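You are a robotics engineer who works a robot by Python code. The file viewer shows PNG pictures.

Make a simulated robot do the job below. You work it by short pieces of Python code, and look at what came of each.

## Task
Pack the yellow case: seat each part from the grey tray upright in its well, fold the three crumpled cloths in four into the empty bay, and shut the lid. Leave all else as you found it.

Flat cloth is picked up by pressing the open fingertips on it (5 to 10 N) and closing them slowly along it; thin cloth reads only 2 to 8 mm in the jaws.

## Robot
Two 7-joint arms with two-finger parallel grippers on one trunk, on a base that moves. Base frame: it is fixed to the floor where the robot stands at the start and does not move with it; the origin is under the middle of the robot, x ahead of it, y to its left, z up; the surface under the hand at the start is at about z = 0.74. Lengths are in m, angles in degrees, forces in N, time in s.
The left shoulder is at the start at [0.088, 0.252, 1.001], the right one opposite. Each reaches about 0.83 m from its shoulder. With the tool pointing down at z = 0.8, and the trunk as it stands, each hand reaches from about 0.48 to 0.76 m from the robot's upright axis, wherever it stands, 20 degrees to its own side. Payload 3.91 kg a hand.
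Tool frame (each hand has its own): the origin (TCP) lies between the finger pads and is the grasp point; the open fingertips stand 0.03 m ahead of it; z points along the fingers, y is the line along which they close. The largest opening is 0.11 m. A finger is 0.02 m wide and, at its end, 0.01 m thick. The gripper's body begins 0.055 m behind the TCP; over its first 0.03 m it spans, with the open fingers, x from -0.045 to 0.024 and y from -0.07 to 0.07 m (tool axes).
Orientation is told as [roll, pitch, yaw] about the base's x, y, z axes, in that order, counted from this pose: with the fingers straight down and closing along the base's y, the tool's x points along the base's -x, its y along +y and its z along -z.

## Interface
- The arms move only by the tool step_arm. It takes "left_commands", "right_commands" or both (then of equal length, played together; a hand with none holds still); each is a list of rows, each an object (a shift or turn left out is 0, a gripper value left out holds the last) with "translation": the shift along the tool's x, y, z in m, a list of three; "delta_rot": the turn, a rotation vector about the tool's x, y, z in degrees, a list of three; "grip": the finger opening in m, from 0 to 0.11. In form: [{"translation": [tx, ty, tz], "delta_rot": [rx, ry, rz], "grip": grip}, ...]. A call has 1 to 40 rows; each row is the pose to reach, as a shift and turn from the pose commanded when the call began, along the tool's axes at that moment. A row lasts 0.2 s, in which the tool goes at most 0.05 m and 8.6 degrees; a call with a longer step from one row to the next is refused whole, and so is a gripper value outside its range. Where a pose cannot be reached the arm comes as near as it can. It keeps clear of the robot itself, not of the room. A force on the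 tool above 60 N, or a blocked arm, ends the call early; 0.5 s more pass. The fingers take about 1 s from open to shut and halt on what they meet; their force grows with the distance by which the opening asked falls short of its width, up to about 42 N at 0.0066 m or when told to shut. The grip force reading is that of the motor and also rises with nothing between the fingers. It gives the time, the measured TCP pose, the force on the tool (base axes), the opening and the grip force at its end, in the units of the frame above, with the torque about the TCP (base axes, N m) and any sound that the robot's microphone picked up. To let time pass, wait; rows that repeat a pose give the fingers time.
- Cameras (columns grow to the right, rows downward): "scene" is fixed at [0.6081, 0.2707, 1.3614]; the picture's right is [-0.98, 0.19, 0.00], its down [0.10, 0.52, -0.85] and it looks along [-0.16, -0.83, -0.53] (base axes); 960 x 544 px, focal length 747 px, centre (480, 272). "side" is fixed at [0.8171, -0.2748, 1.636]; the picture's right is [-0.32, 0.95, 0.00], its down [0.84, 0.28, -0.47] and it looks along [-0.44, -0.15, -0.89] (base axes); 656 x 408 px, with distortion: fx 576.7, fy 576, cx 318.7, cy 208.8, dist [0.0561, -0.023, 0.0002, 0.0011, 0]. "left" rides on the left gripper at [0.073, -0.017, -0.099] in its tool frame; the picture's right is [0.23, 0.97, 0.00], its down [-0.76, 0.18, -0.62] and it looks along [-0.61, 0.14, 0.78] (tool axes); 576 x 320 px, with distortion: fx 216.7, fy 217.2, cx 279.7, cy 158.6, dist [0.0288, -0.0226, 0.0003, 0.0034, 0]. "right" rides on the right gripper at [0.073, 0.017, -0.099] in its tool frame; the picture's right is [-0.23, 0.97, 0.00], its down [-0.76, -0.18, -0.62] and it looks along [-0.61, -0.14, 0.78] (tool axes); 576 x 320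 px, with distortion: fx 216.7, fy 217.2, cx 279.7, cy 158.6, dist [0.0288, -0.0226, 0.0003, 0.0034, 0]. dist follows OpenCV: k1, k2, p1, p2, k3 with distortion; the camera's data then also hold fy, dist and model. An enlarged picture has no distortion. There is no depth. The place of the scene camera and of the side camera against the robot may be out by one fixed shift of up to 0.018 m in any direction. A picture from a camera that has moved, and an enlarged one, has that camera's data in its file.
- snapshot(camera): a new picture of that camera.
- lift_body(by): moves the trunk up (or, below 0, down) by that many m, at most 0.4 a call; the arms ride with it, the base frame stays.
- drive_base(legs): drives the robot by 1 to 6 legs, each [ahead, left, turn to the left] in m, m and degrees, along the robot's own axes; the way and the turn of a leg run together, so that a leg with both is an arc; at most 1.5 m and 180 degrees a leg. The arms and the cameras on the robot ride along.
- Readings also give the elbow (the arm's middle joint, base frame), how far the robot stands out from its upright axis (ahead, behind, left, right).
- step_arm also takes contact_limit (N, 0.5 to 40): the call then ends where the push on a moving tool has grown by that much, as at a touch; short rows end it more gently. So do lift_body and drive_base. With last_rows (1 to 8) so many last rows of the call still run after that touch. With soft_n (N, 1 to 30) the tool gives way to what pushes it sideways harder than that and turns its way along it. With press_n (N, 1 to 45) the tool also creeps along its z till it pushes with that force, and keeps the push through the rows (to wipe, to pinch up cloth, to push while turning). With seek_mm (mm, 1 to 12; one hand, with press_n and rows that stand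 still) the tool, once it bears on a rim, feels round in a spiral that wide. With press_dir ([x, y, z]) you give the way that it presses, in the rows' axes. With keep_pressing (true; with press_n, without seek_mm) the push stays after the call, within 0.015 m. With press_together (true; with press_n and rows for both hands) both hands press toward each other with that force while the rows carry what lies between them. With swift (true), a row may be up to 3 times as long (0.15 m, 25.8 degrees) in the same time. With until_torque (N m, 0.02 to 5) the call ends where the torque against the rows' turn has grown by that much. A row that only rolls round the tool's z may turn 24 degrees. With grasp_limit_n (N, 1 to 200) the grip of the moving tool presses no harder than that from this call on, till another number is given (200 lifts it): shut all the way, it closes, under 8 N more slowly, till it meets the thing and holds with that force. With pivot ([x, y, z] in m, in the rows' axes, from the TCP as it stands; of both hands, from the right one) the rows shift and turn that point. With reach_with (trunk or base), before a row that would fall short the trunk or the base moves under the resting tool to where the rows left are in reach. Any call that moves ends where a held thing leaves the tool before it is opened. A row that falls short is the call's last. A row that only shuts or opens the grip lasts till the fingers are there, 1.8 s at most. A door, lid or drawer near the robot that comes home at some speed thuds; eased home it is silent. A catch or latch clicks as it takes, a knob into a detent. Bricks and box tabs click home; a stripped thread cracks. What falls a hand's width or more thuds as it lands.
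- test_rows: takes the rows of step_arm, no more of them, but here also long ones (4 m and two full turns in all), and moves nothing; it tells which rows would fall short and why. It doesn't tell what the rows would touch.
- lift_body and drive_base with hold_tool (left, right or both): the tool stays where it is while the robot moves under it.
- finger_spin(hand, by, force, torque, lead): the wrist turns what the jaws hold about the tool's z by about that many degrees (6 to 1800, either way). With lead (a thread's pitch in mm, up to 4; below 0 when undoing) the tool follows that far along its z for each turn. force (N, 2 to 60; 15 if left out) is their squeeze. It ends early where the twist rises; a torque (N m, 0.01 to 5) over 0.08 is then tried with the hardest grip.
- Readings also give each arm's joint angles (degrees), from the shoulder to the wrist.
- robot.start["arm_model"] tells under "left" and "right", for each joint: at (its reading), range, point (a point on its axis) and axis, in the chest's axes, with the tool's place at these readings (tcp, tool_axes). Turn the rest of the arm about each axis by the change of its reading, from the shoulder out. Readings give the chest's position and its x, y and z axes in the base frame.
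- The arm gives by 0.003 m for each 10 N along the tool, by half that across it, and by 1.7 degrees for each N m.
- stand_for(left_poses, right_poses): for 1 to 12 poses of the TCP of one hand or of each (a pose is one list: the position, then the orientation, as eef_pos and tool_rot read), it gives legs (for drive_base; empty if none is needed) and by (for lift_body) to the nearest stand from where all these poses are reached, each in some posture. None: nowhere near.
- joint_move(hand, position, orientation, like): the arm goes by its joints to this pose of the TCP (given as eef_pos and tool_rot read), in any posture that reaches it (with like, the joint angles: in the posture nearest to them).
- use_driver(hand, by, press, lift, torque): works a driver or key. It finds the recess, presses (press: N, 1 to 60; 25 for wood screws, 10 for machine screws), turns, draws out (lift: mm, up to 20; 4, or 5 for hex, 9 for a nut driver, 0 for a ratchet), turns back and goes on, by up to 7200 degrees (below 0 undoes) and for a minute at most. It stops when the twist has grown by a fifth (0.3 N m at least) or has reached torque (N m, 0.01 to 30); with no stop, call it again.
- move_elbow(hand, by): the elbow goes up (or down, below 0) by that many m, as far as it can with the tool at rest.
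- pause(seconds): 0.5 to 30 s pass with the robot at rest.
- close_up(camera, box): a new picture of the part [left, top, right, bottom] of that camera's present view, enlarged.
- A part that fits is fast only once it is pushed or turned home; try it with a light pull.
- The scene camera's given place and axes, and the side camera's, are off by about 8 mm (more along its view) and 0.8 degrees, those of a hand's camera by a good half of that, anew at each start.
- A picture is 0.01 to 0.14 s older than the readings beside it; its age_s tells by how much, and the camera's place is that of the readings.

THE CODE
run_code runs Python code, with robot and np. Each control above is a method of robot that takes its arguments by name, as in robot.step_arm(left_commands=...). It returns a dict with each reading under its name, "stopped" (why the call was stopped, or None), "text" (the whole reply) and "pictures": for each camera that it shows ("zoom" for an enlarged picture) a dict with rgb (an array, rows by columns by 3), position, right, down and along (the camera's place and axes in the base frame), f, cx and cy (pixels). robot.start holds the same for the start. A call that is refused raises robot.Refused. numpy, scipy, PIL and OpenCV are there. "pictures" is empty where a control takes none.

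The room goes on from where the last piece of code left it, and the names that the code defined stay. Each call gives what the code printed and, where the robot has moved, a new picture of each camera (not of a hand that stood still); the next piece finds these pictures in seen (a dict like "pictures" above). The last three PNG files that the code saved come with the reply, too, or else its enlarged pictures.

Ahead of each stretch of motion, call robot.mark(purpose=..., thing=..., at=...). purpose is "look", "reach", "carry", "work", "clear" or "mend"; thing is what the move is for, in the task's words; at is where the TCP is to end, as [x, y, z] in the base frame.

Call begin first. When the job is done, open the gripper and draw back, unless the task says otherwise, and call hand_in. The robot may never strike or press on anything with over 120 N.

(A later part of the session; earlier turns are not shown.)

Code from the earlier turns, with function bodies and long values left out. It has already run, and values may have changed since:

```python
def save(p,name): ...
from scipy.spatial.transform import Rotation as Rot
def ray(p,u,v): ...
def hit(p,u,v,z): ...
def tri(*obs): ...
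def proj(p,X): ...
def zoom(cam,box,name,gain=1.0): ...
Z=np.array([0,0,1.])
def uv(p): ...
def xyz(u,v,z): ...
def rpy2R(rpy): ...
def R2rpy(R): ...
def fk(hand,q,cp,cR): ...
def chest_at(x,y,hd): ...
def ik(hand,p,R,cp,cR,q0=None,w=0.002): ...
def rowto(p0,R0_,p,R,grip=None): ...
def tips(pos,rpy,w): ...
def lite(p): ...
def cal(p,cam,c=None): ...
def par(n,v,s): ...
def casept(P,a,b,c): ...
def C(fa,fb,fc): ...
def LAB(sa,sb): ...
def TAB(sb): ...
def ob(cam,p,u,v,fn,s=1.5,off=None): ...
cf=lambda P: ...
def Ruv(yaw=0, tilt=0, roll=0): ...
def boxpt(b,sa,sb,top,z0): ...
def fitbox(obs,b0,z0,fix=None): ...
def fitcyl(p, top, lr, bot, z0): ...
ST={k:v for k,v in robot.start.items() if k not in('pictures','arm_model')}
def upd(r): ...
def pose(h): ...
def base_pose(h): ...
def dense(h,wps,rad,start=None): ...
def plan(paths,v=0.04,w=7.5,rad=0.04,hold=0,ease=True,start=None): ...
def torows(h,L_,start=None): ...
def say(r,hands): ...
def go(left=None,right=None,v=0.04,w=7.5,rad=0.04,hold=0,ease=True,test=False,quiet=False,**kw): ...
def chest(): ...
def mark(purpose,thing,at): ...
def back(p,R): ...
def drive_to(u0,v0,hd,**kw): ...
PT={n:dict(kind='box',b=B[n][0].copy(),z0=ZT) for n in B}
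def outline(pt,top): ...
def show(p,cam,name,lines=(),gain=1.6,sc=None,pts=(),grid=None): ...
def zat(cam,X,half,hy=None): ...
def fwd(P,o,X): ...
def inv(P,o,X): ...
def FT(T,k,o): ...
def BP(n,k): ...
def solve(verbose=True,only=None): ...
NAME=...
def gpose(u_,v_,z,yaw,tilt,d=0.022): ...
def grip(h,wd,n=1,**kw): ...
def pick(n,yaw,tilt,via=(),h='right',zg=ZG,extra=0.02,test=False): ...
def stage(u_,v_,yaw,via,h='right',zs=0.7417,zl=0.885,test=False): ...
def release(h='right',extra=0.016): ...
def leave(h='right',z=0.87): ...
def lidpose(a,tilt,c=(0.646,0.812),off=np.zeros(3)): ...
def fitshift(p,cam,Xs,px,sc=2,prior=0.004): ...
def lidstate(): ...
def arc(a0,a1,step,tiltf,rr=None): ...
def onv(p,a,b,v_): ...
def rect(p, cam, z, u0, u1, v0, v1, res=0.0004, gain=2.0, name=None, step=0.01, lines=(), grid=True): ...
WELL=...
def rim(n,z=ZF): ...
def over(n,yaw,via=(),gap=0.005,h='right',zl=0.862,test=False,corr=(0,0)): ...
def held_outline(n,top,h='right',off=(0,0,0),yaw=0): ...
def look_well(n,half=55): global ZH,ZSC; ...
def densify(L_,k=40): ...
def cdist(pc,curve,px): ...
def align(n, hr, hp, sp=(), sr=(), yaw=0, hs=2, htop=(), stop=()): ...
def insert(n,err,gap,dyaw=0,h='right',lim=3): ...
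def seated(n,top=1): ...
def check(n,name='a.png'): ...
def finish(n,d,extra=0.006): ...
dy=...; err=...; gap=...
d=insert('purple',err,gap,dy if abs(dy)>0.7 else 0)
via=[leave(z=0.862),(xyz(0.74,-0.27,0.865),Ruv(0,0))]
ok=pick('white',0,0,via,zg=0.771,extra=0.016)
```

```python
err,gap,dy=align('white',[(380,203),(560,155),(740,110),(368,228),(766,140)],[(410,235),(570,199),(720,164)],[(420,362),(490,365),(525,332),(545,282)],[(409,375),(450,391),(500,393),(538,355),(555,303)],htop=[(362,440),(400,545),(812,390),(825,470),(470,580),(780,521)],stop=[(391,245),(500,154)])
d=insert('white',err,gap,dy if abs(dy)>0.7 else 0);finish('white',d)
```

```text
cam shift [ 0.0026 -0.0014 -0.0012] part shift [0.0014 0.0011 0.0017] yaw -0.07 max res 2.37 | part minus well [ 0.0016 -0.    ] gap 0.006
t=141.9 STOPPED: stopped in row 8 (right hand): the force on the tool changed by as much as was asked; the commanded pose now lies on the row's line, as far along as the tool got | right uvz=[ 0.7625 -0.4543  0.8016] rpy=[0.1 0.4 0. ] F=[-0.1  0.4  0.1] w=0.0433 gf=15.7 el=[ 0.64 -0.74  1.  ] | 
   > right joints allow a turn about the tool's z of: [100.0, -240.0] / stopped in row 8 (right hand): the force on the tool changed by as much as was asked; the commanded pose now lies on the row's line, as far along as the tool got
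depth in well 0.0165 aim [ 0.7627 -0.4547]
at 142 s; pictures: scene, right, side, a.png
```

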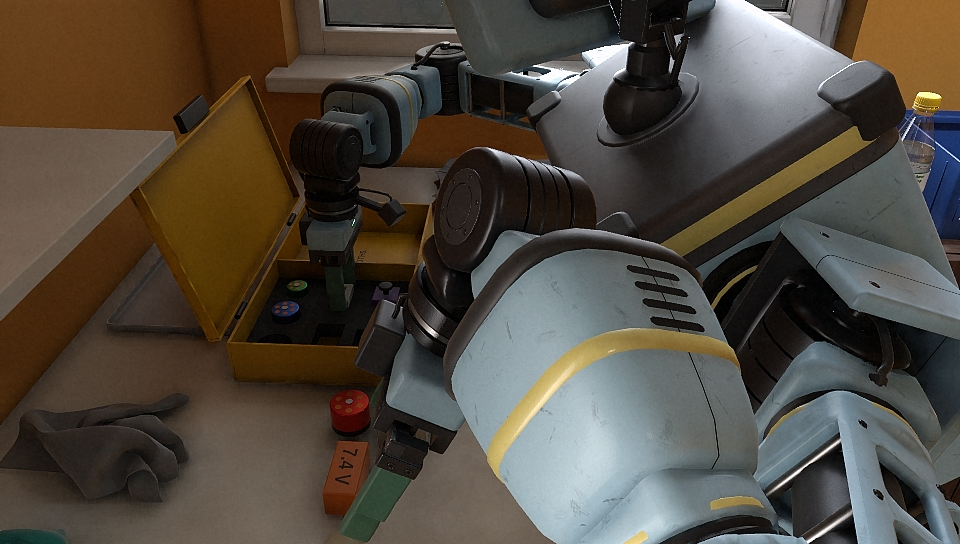

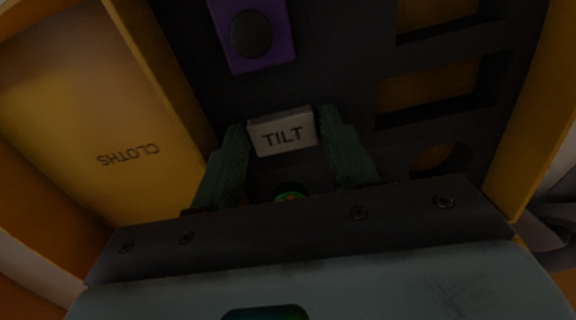

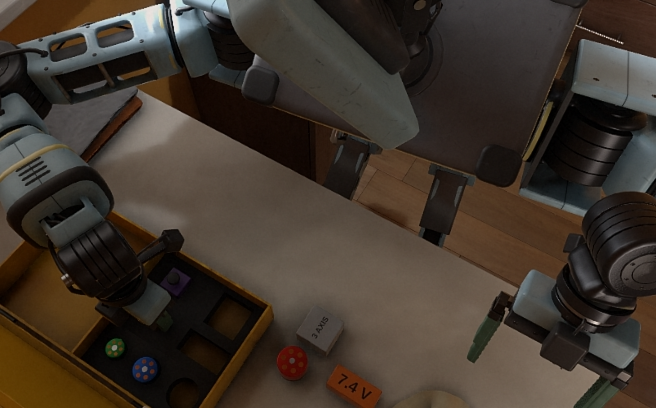

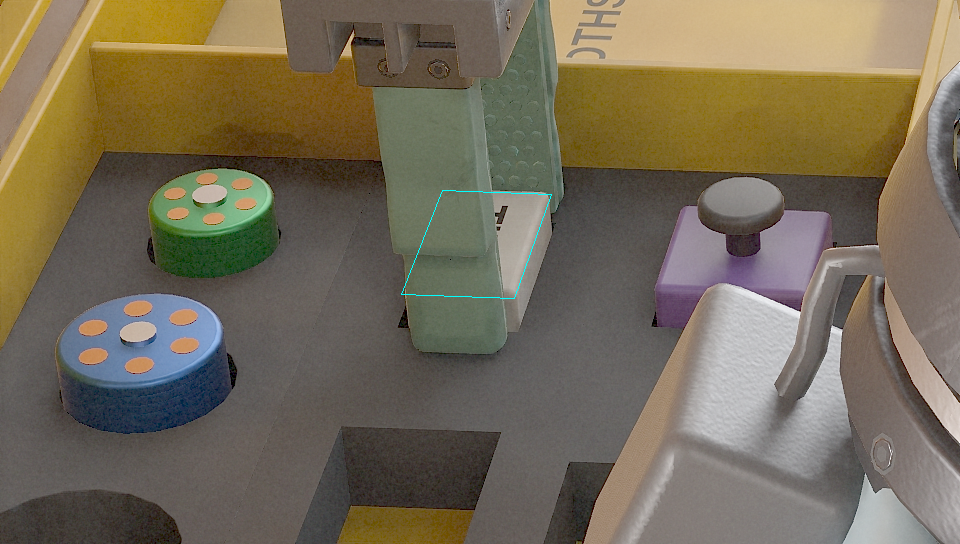

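```python
via=[leave(z=0.862),(xyz(0.72,-0.29,0.868),Ruv(48,0))]
PT['orange']['b'][1]=-0.1405
r=pick('orange',90,0,via,zg=0.771,extra=0.016,test=True)
if 'every row' in r['text']:
  ok=pick('orange',90,0,via,zg=0.771,extra=0.016);print(ok)
  if ok:
    r=over('orange',90,[],corr=(0,-0.0005))
    look_well('orange',70)
```

```text
17 rows: every row is in reach
t=147.6 right uvz=[ 0.6958 -0.1404  0.7936] rpy=[ 0.1  0.1 90. ] F=[-0.2  0.2 -0.3] w=0.0338 gf=16.6 el=[ 0.71 -0.45  0.99] | 
   > right joints allow a turn about the tool's z of: [170.0, -180.0]
True
t=150.1 right uvz=[ 0.7635 -0.3549  0.8231] rpy=[ 0.  -0.1 90. ] F=[-0.1  0.2 -1.6] w=0.0334 gf=16.1 el=[ 0.69 -0.66  1.  ] | 
   > right joints allow a turn about the tool's z of: [180.0, -160.0]
at 150 s; pictures: scene, right, side, a.png, b.png, c.png
```

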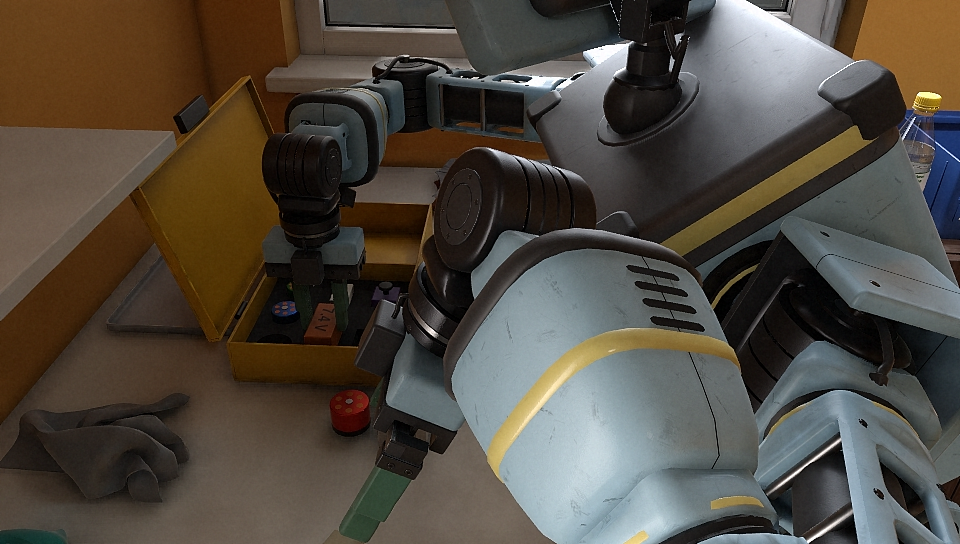

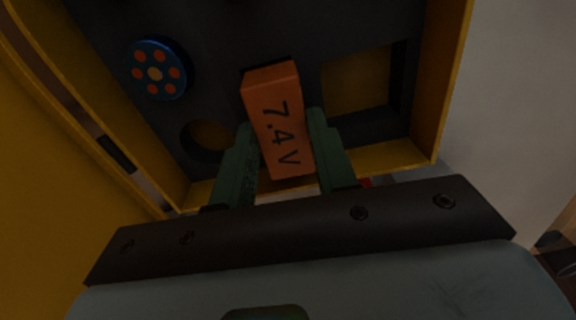

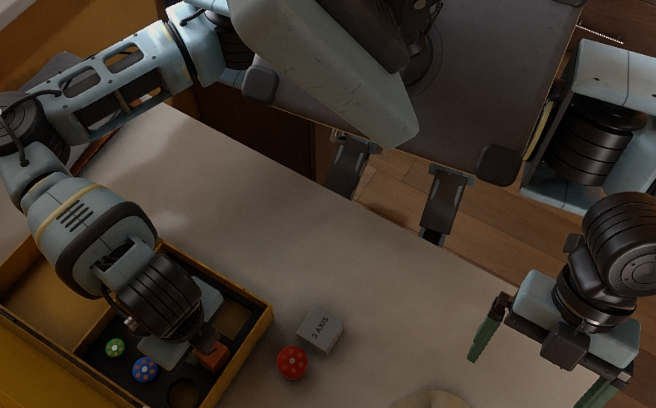

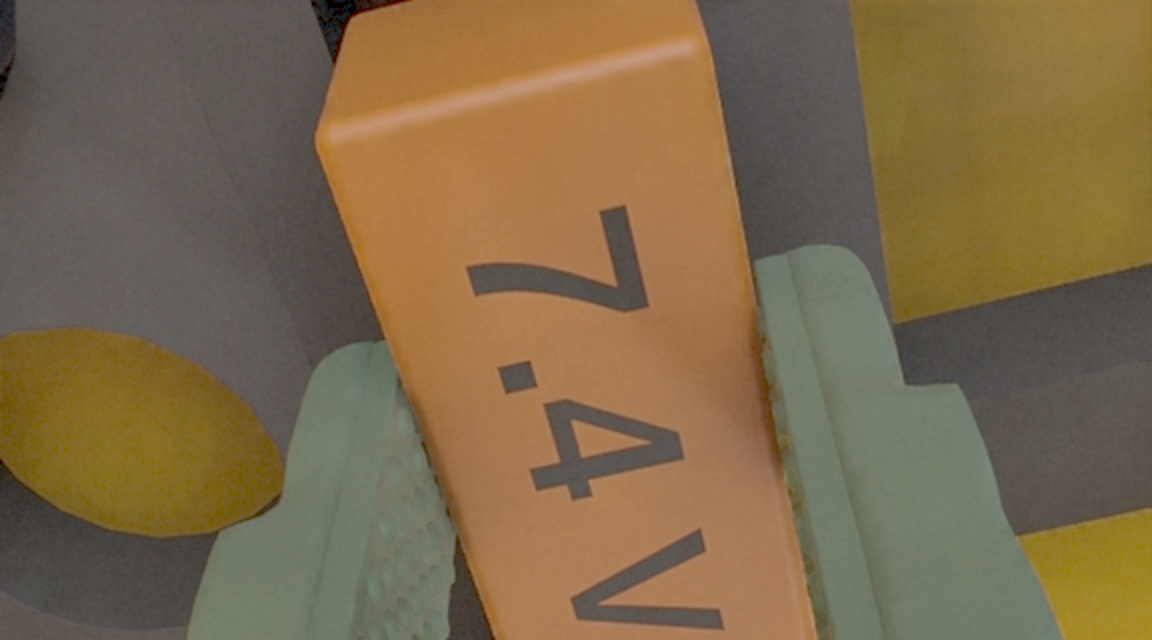

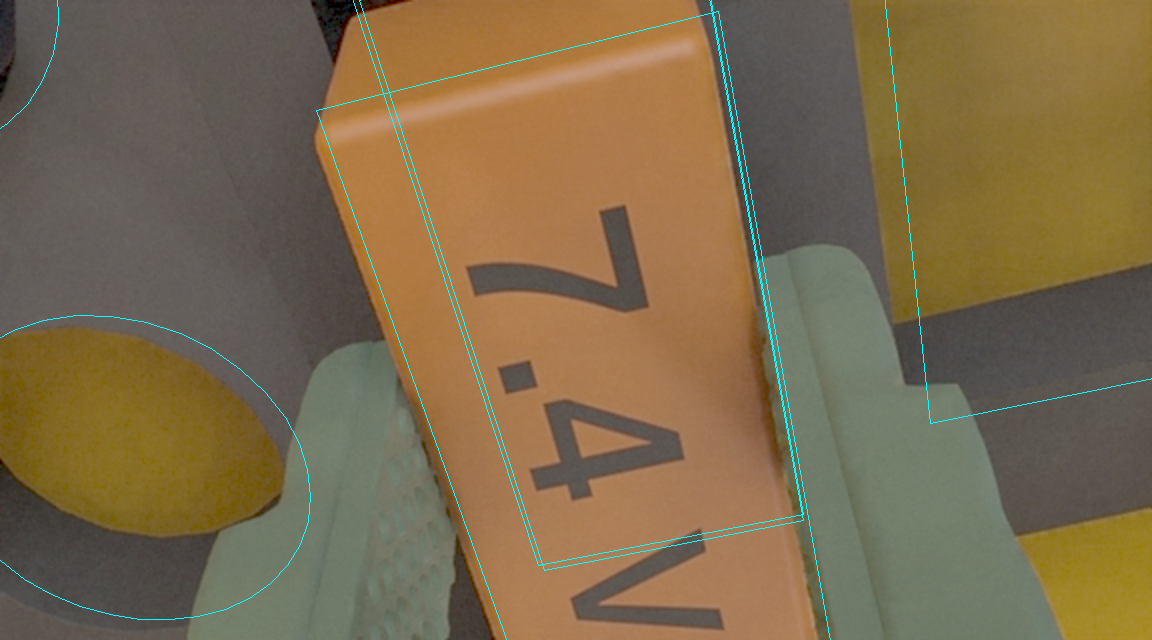

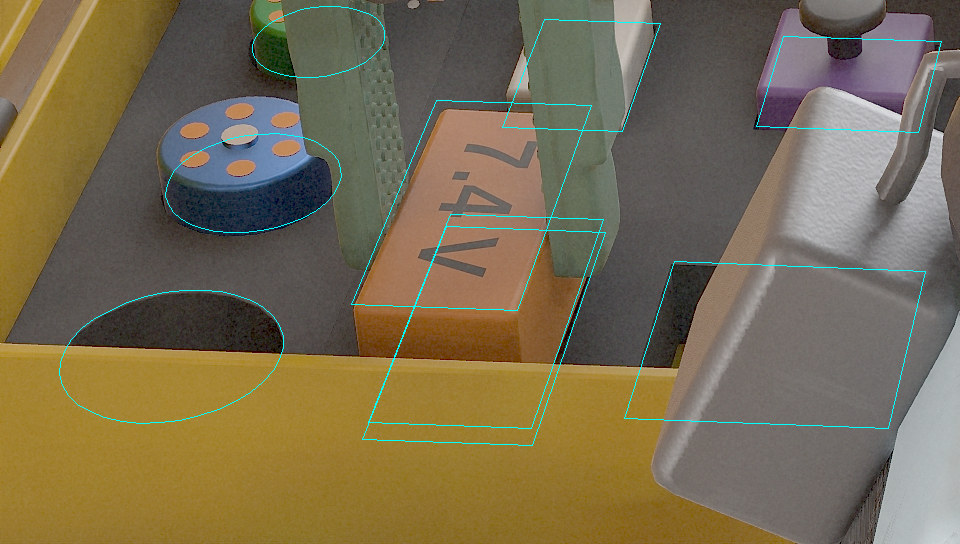

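```python
ZH=robot.close_up(camera='right',box=[190,40,370,190])['pictures']['zoom']
ls=[rim(k) for k in WELL]+[held_outline('orange',0),held_outline('orange',1)]
show(ZH,'right','a.png',gain=2.4,sc=3);
ZD_=zat('side',rim('orange'),55);show(ZD_,'side','b.png',ls,gain=2.4)
show(ZH,'right','c.png',ls,gain=2.4,sc=3)
```

```text
at 150 s; pictures: a.png, b.png, c.png
```

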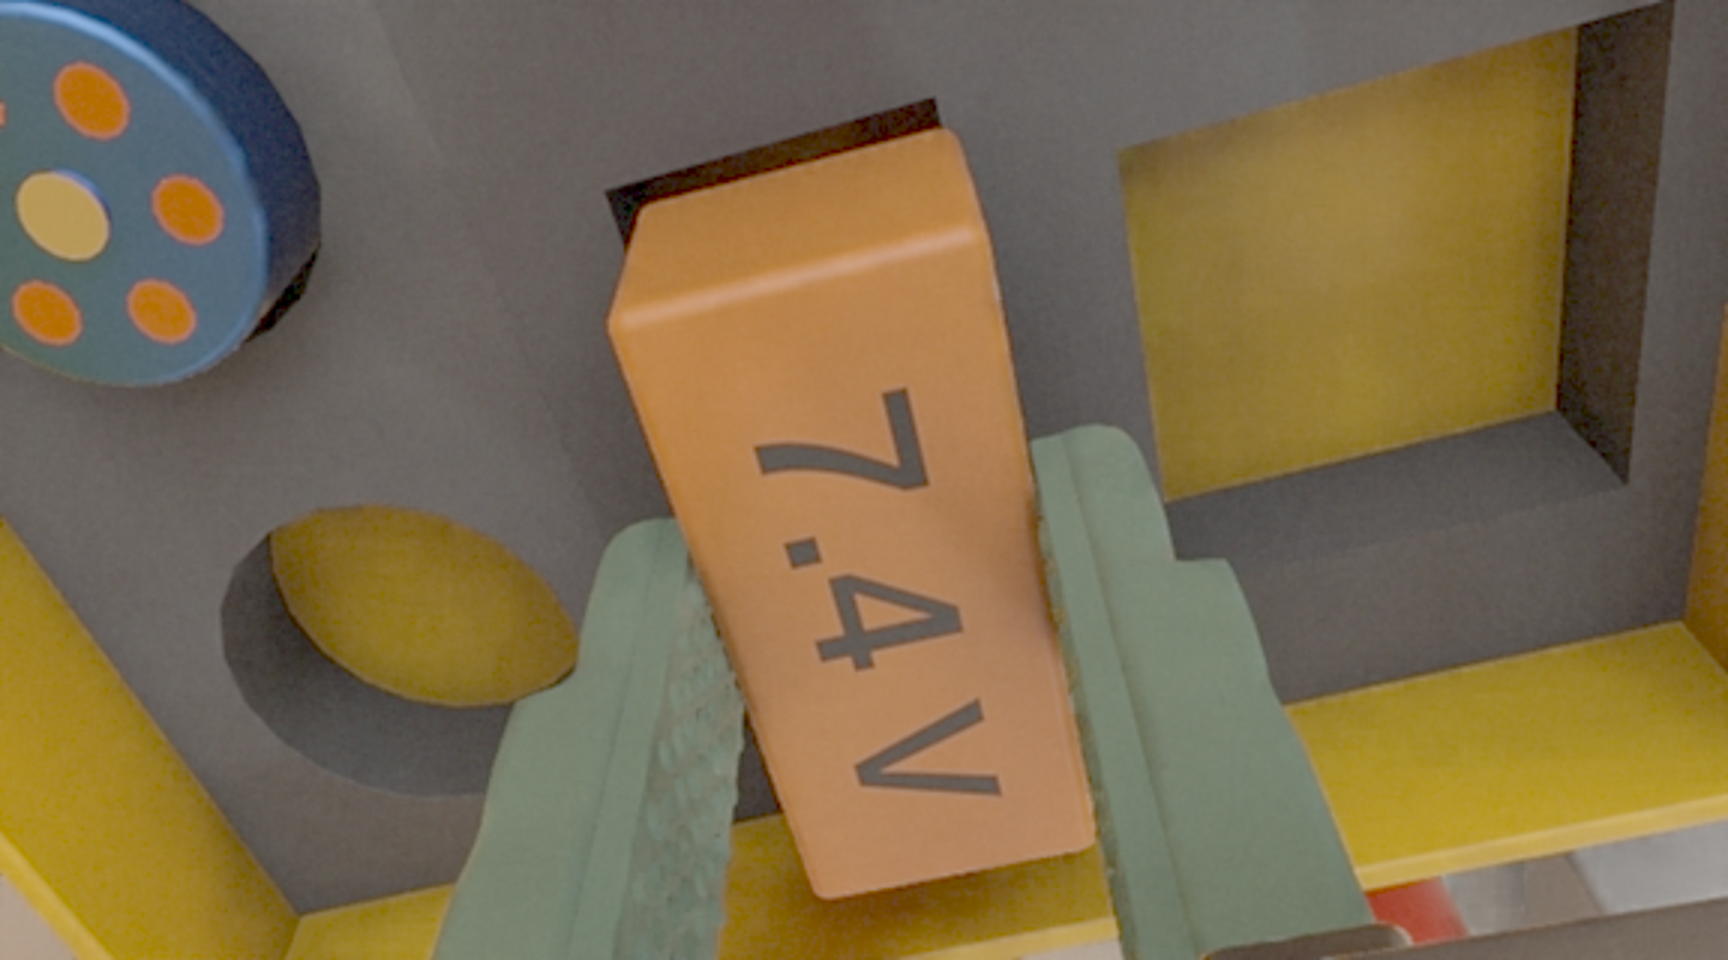

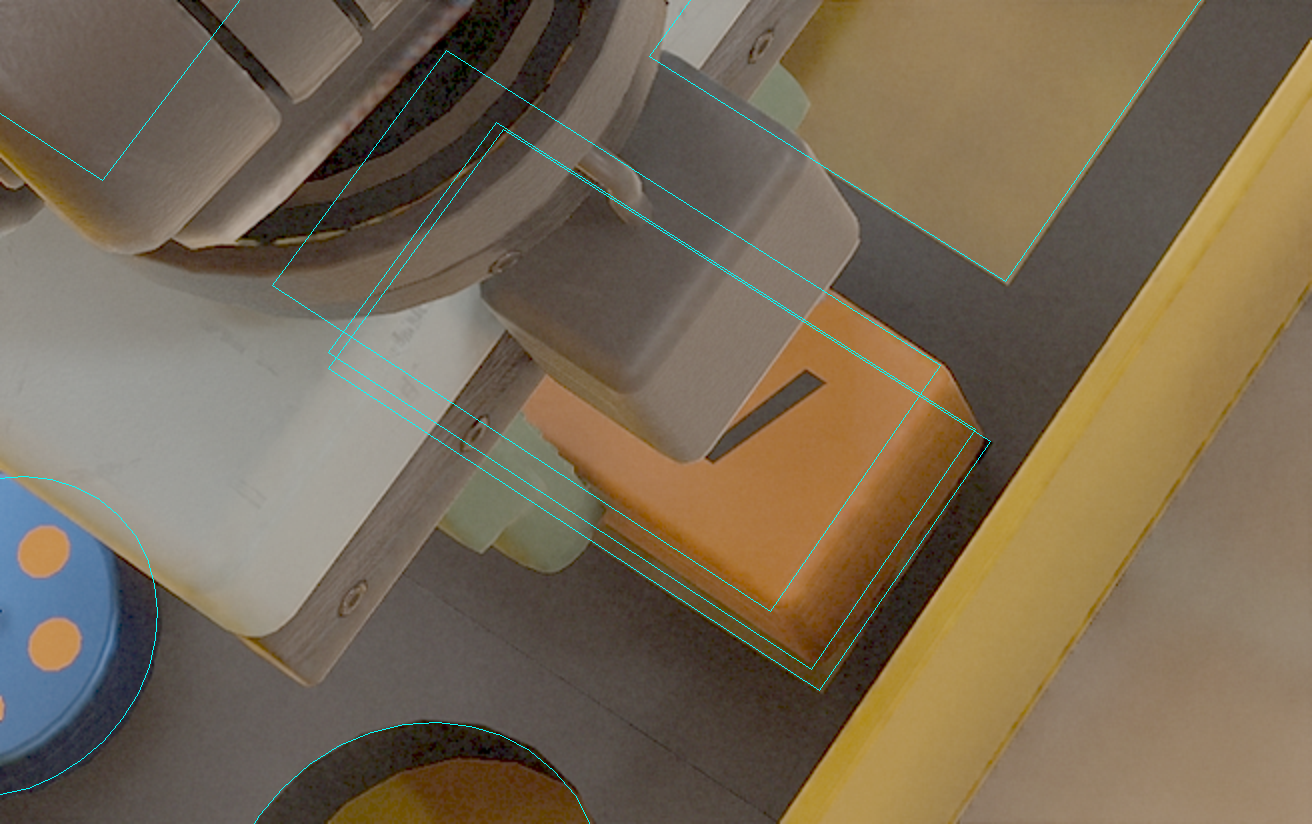

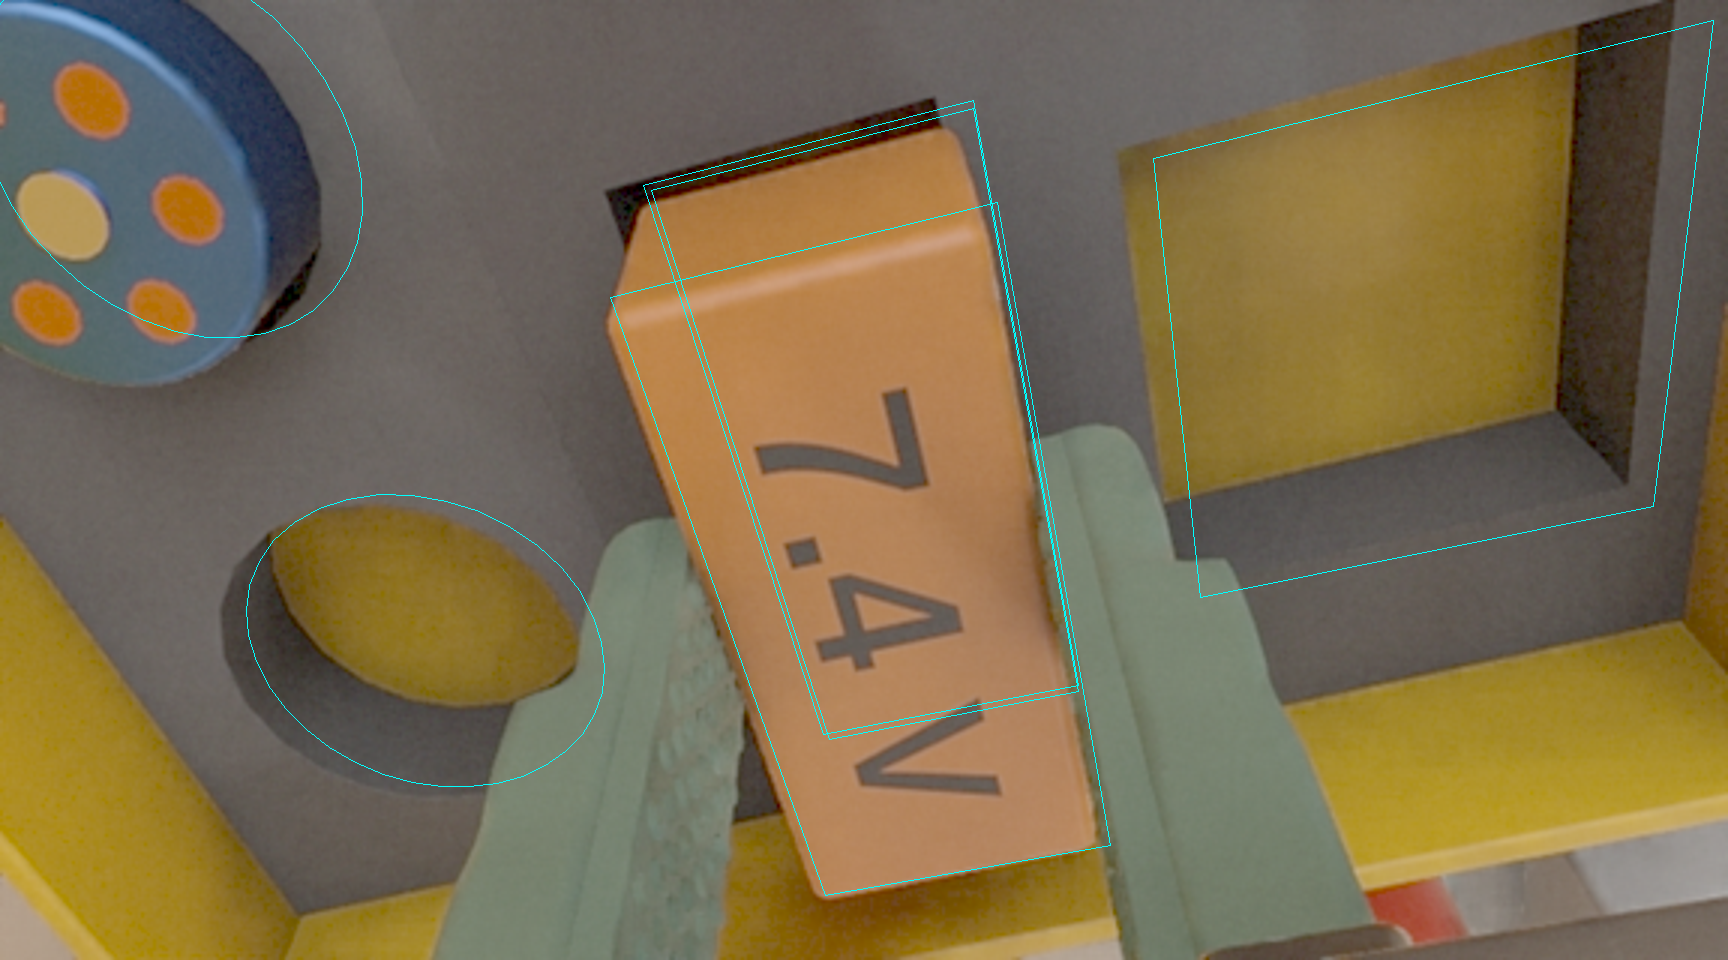

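```python
err,gap,dy=align('orange',[(630,185),(770,143),(920,101),(615,215),(938,112)],[(680,195),(800,161),(920,131)],[(575,300),(558,345)],[(590,280),(565,345)],hs=3,htop=[(650,440),(720,630),(800,850),(1010,350),(1050,590),(1085,800),(860,893),(1060,853)],stop=[(470,110),(520,112),(420,160),(370,280),(400,308),(490,311)])
ls=[rim('orange'),held_outline('orange',0,off=(*(err+np.array(WELL['orange'][:2])-uv(pose('right')[0])[:2]),gap-0.003),yaw=dy)]
show(ZD_,'side','b.png',ls,gain=2.4)
```

```text
cam shift [ 0.0033 -0.0006 -0.0012] part shift [-0.0017  0.0018  0.0001] yaw -0.12 max res 4.65 | part minus well [-0.0022  0.0011] gap 0.0034
at 150 s; pictures: b.png
```

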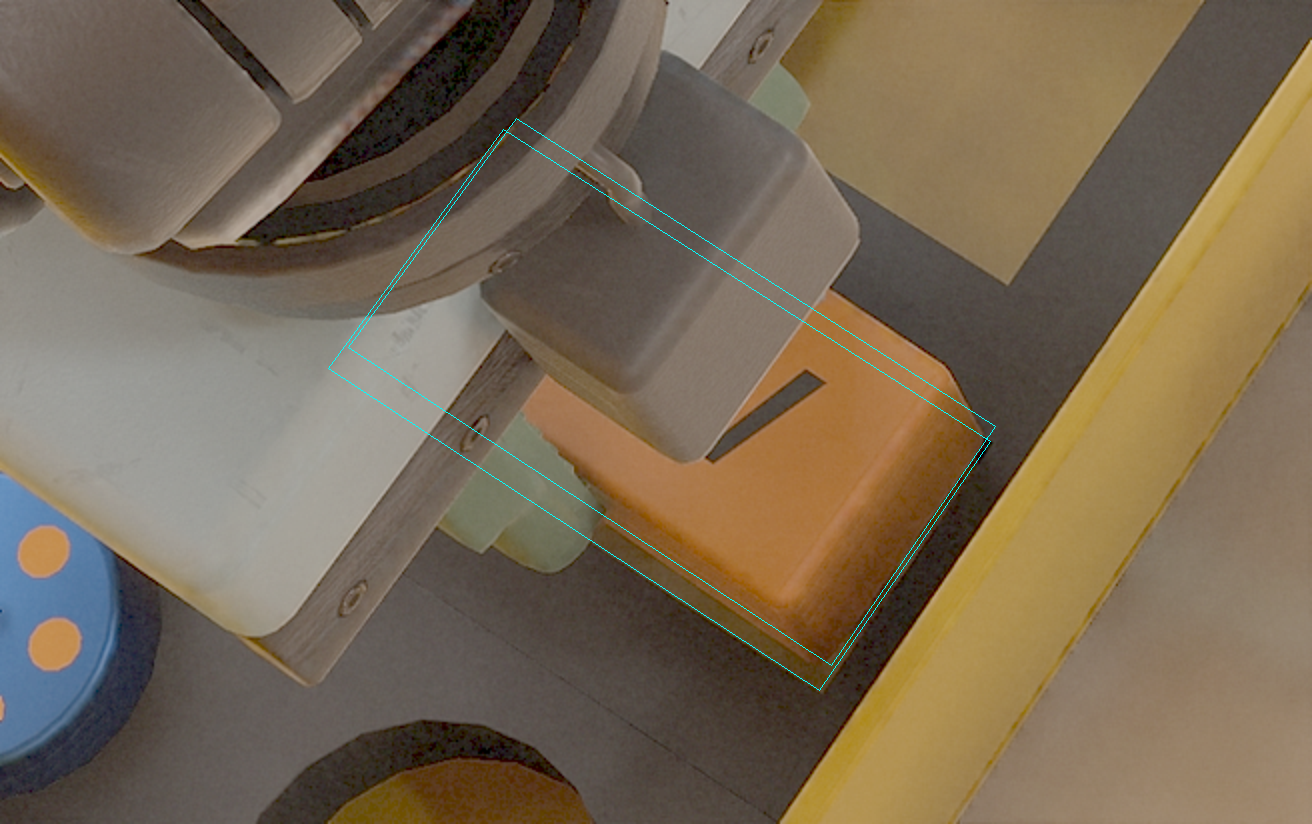

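```python
d=insert('orange',np.array([-0.0019,0.0008]),gap);finish('orange',d)
```

```text
t=151.3 STOPPED: stopped in row 4 (right hand): the force on the tool changed by as much as was asked; the commanded pose now lies on the row's line, as far along as the tool got | right uvz=[ 0.7655 -0.355   0.8198] rpy=[ 0.  -0.1 90. ] F=[-0.2 -0.  -1.5] w=0.0334 gf=16.1 el=[ 0.69 -0.66  1.  ] | 
   > right joints allow a turn about the tool's z of: [180.0, -160.0] / stopped in row 4 (right hand): the force on the tool changed by as much as was asked; the commanded pose now lies on the row's line, as far along as the tool got
depth in well -0.0001 aim [ 0.7654 -0.3557]
at 151 s; pictures: scene, right, side, a.png, b.png, c.png
```

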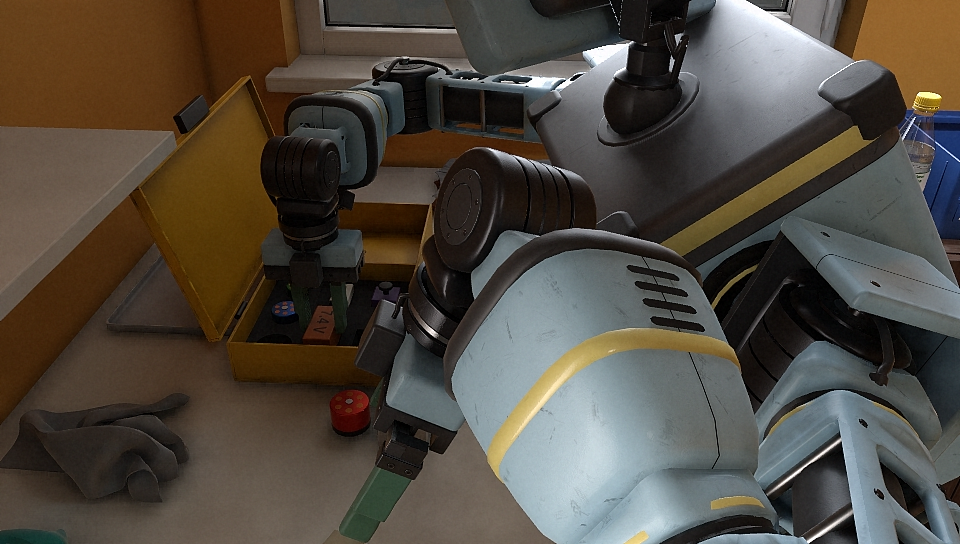

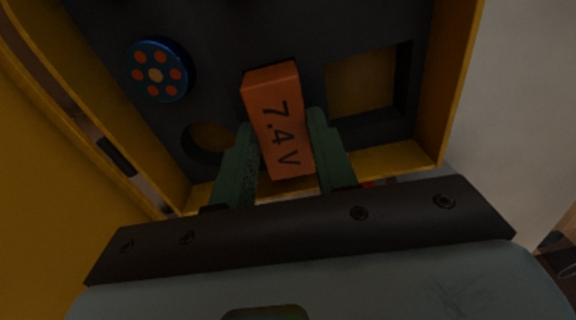

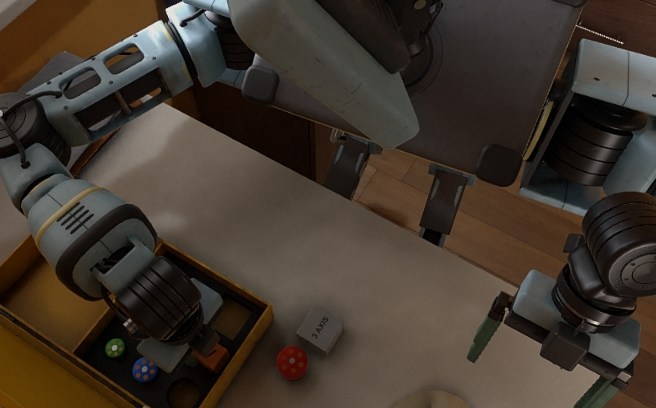

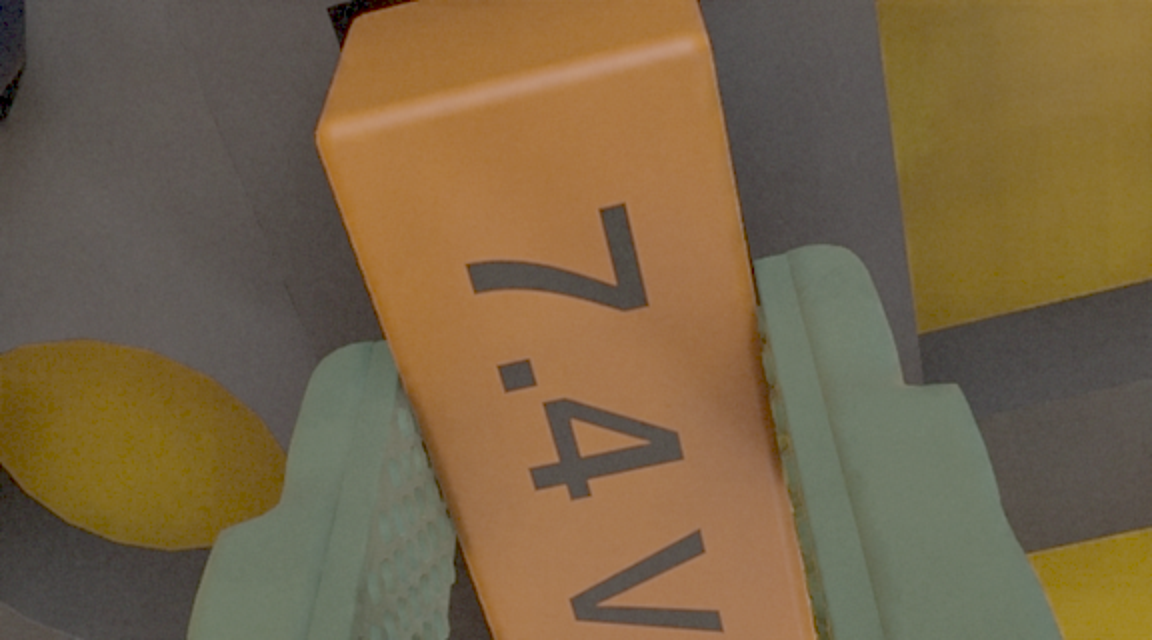

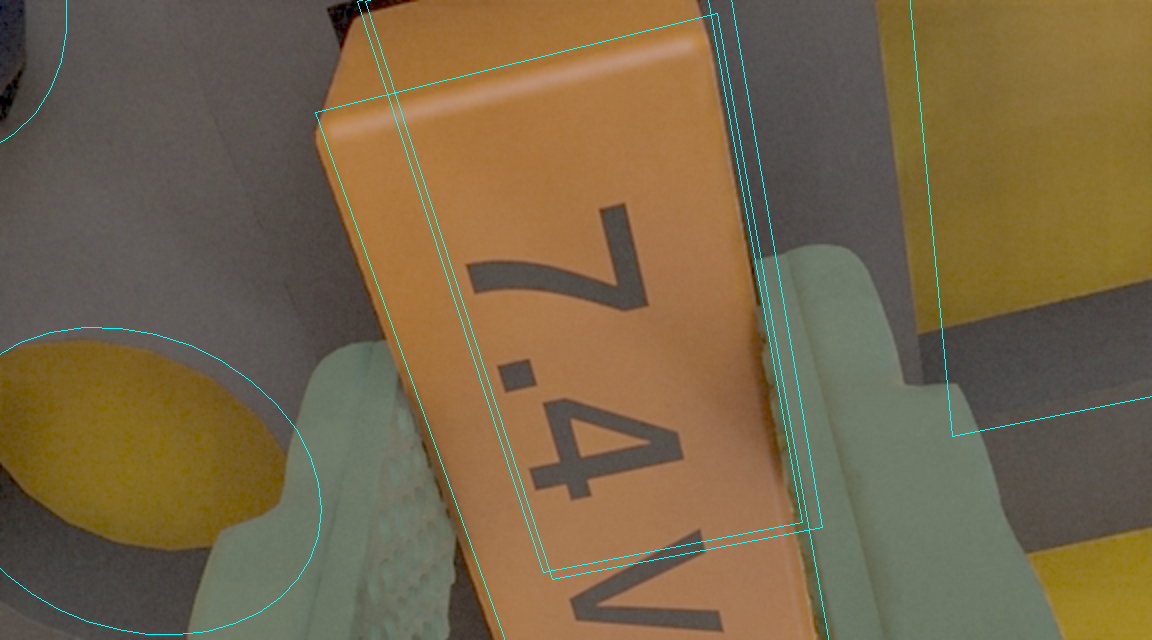

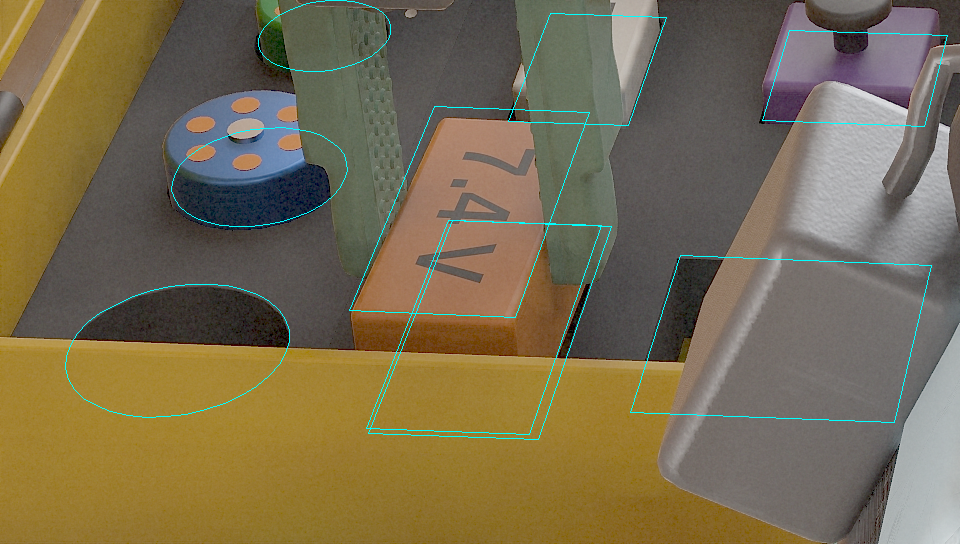

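```python
ZH=robot.close_up(camera='right',box=[225,45,321,99])['pictures']['zoom'];show(ZH,'right','a.png',gain=2.6)
ZD_=zat('side',rim('orange'),55);show(ZD_,'side','b.png',gain=2.6);print(ST['right_moment'])
```

```text
[-0.01, -0.02, 0.0]
at 151 s; pictures: a.png, b.png
```

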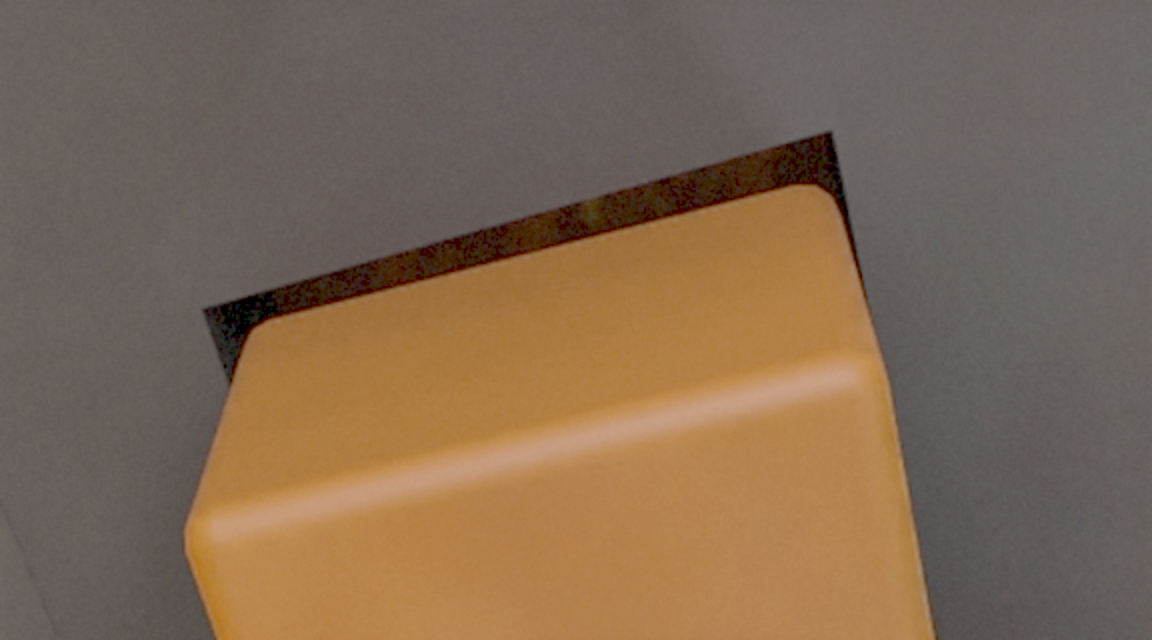

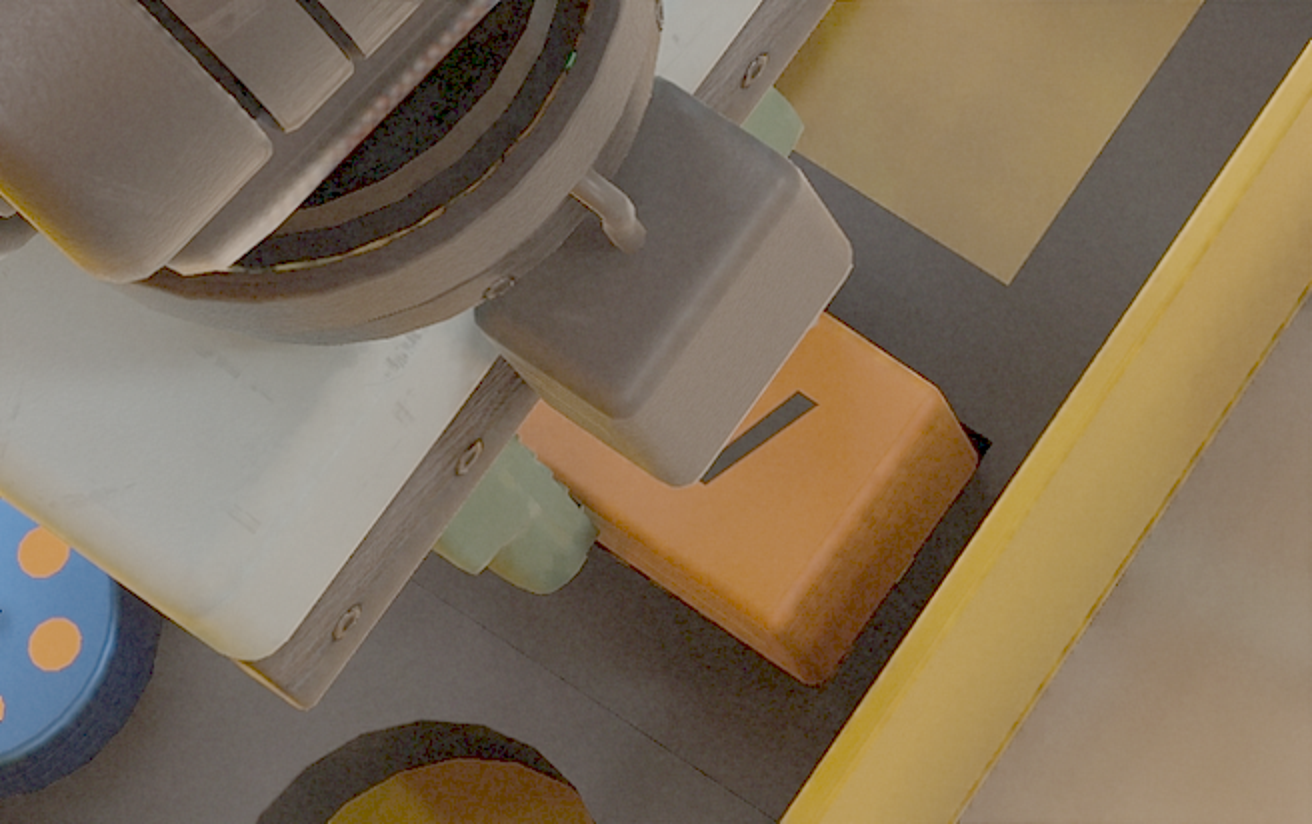

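```python
p,R=pose('right');R2=Rot.from_euler('z',0.8,degrees=True).as_matrix()@R
p1=p+xyz(0,-0.0009,0.0012);pe=p1-Z*0.026
mark('carry',NAME['orange'],pe+Z*0.007)
rows=[rowto(p,R,p1,R2)]*2+[rowto(p,R,p1+(pe-p1)*k/7,R2) for k in range(1,8)]
r=upd(robot.step_arm(right_commands=rows,contact_limit=3));say(r,['right']);d=p[2]-pose('right')[0][2];print(d)
if d>0.01: finish('orange',d)
else:
    ZH=robot.close_up(camera='right',box=[225,45,321,99])['pictures']['zoom'];show(ZH,'right','a.png',gain=2.6)
    ZD_=zat('side',rim('orange'),55);show(ZD_,'side','b.png',gain=2.6)
```

```text
t=153.6 STOPPED: stopped in row 9 (right hand): the force on the tool changed by as much as was asked; the commanded pose now lies on the row's line, as far along as the tool got | right uvz=[ 0.7658 -0.3562  0.8017] rpy=[-0.  -0.1 90.8] F=[-0.8  0.   0.3] w=0.0334 gf=15.7 el=[ 0.69 -0.66  0.99] | 
   > right joints allow a turn about the tool's z of: [180.0, -160.0] / stopped in row 9 (right hand): the force on the tool changed by as much as was asked; the commanded pose now lies on the row's line, as far along as the tool got
0.018100000000000005
at 154 s; pictures: scene, right, side, a.png
```

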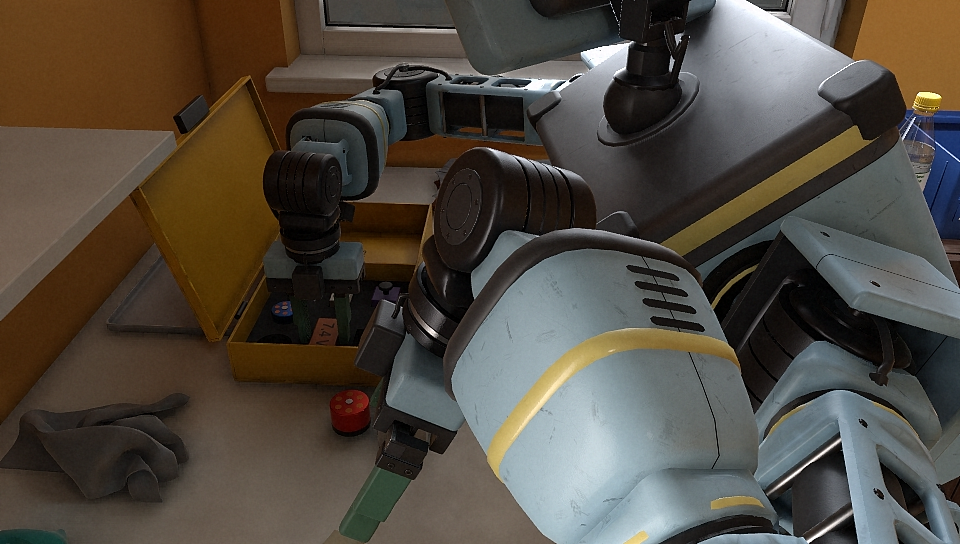

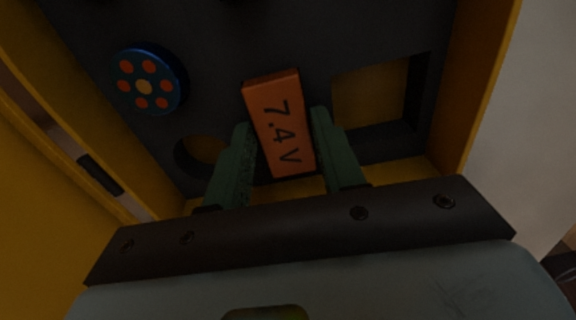

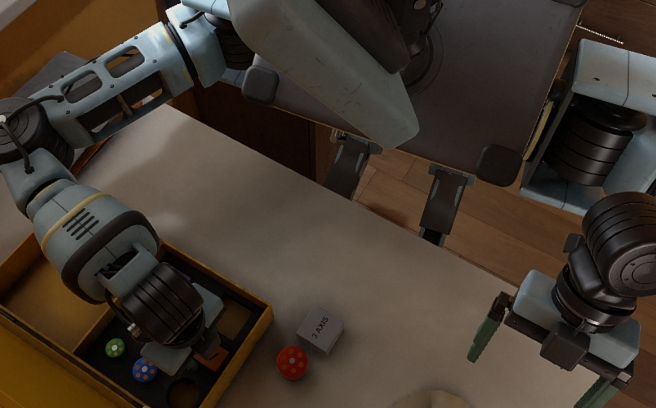

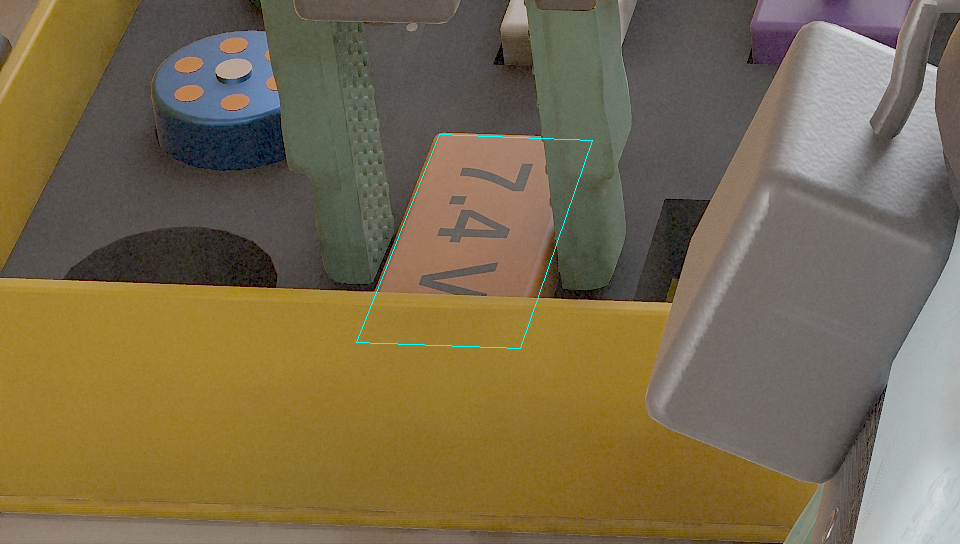

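```python
via=[leave(z=0.862),(xyz(0.70,-0.28,0.875),Ruv(35,0))]
PT['grey']['b'][0]=0.646
ok=pick('grey',0,0,via,zg=0.7705,extra=0.016);print(ok)
if ok:
    r=over('grey',0,[],corr=(0,-0.002),gap=0.004)
    ls=[rim(k) for k in WELL]+[held_outline('grey',0),held_outline('grey',1)]
    ZH=robot.close_up(camera='right',box=[205,65,355,150])['pictures']['zoom'];show(ZH,'right','a.png',gain=2.6,sc=2);show(ZH,'right','b.png',ls,gain=2.6,sc=2)
    ZD_=zat('side',rim('grey'),55);show(ZD_,'side','c.png',ls,gain=2.6)
```

```text
t=159.6 right uvz=[ 0.6456 -0.2271  0.7924] rpy=[0.1 0.2 0.2] F=[-0.2 -0.1 -0.2] w=0.0536 gf=16.6 el=[ 0.72 -0.53  0.99] | 
   > right joints allow a turn about the tool's z of: [60.0, -280.0]
True
t=161.7 right uvz=[ 0.7008 -0.3569  0.8239] rpy=[ 0.  -0.1  0.1] F=[-0.1  0.1 -0.8] w=0.0536 gf=16.1 el=[ 0.69 -0.67  1.  ] | 
   > right joints allow a turn about the tool's z of: [80.0, -260.0]
at 162 s; pictures: scene, right, side, a.png, b.png, c.png
```

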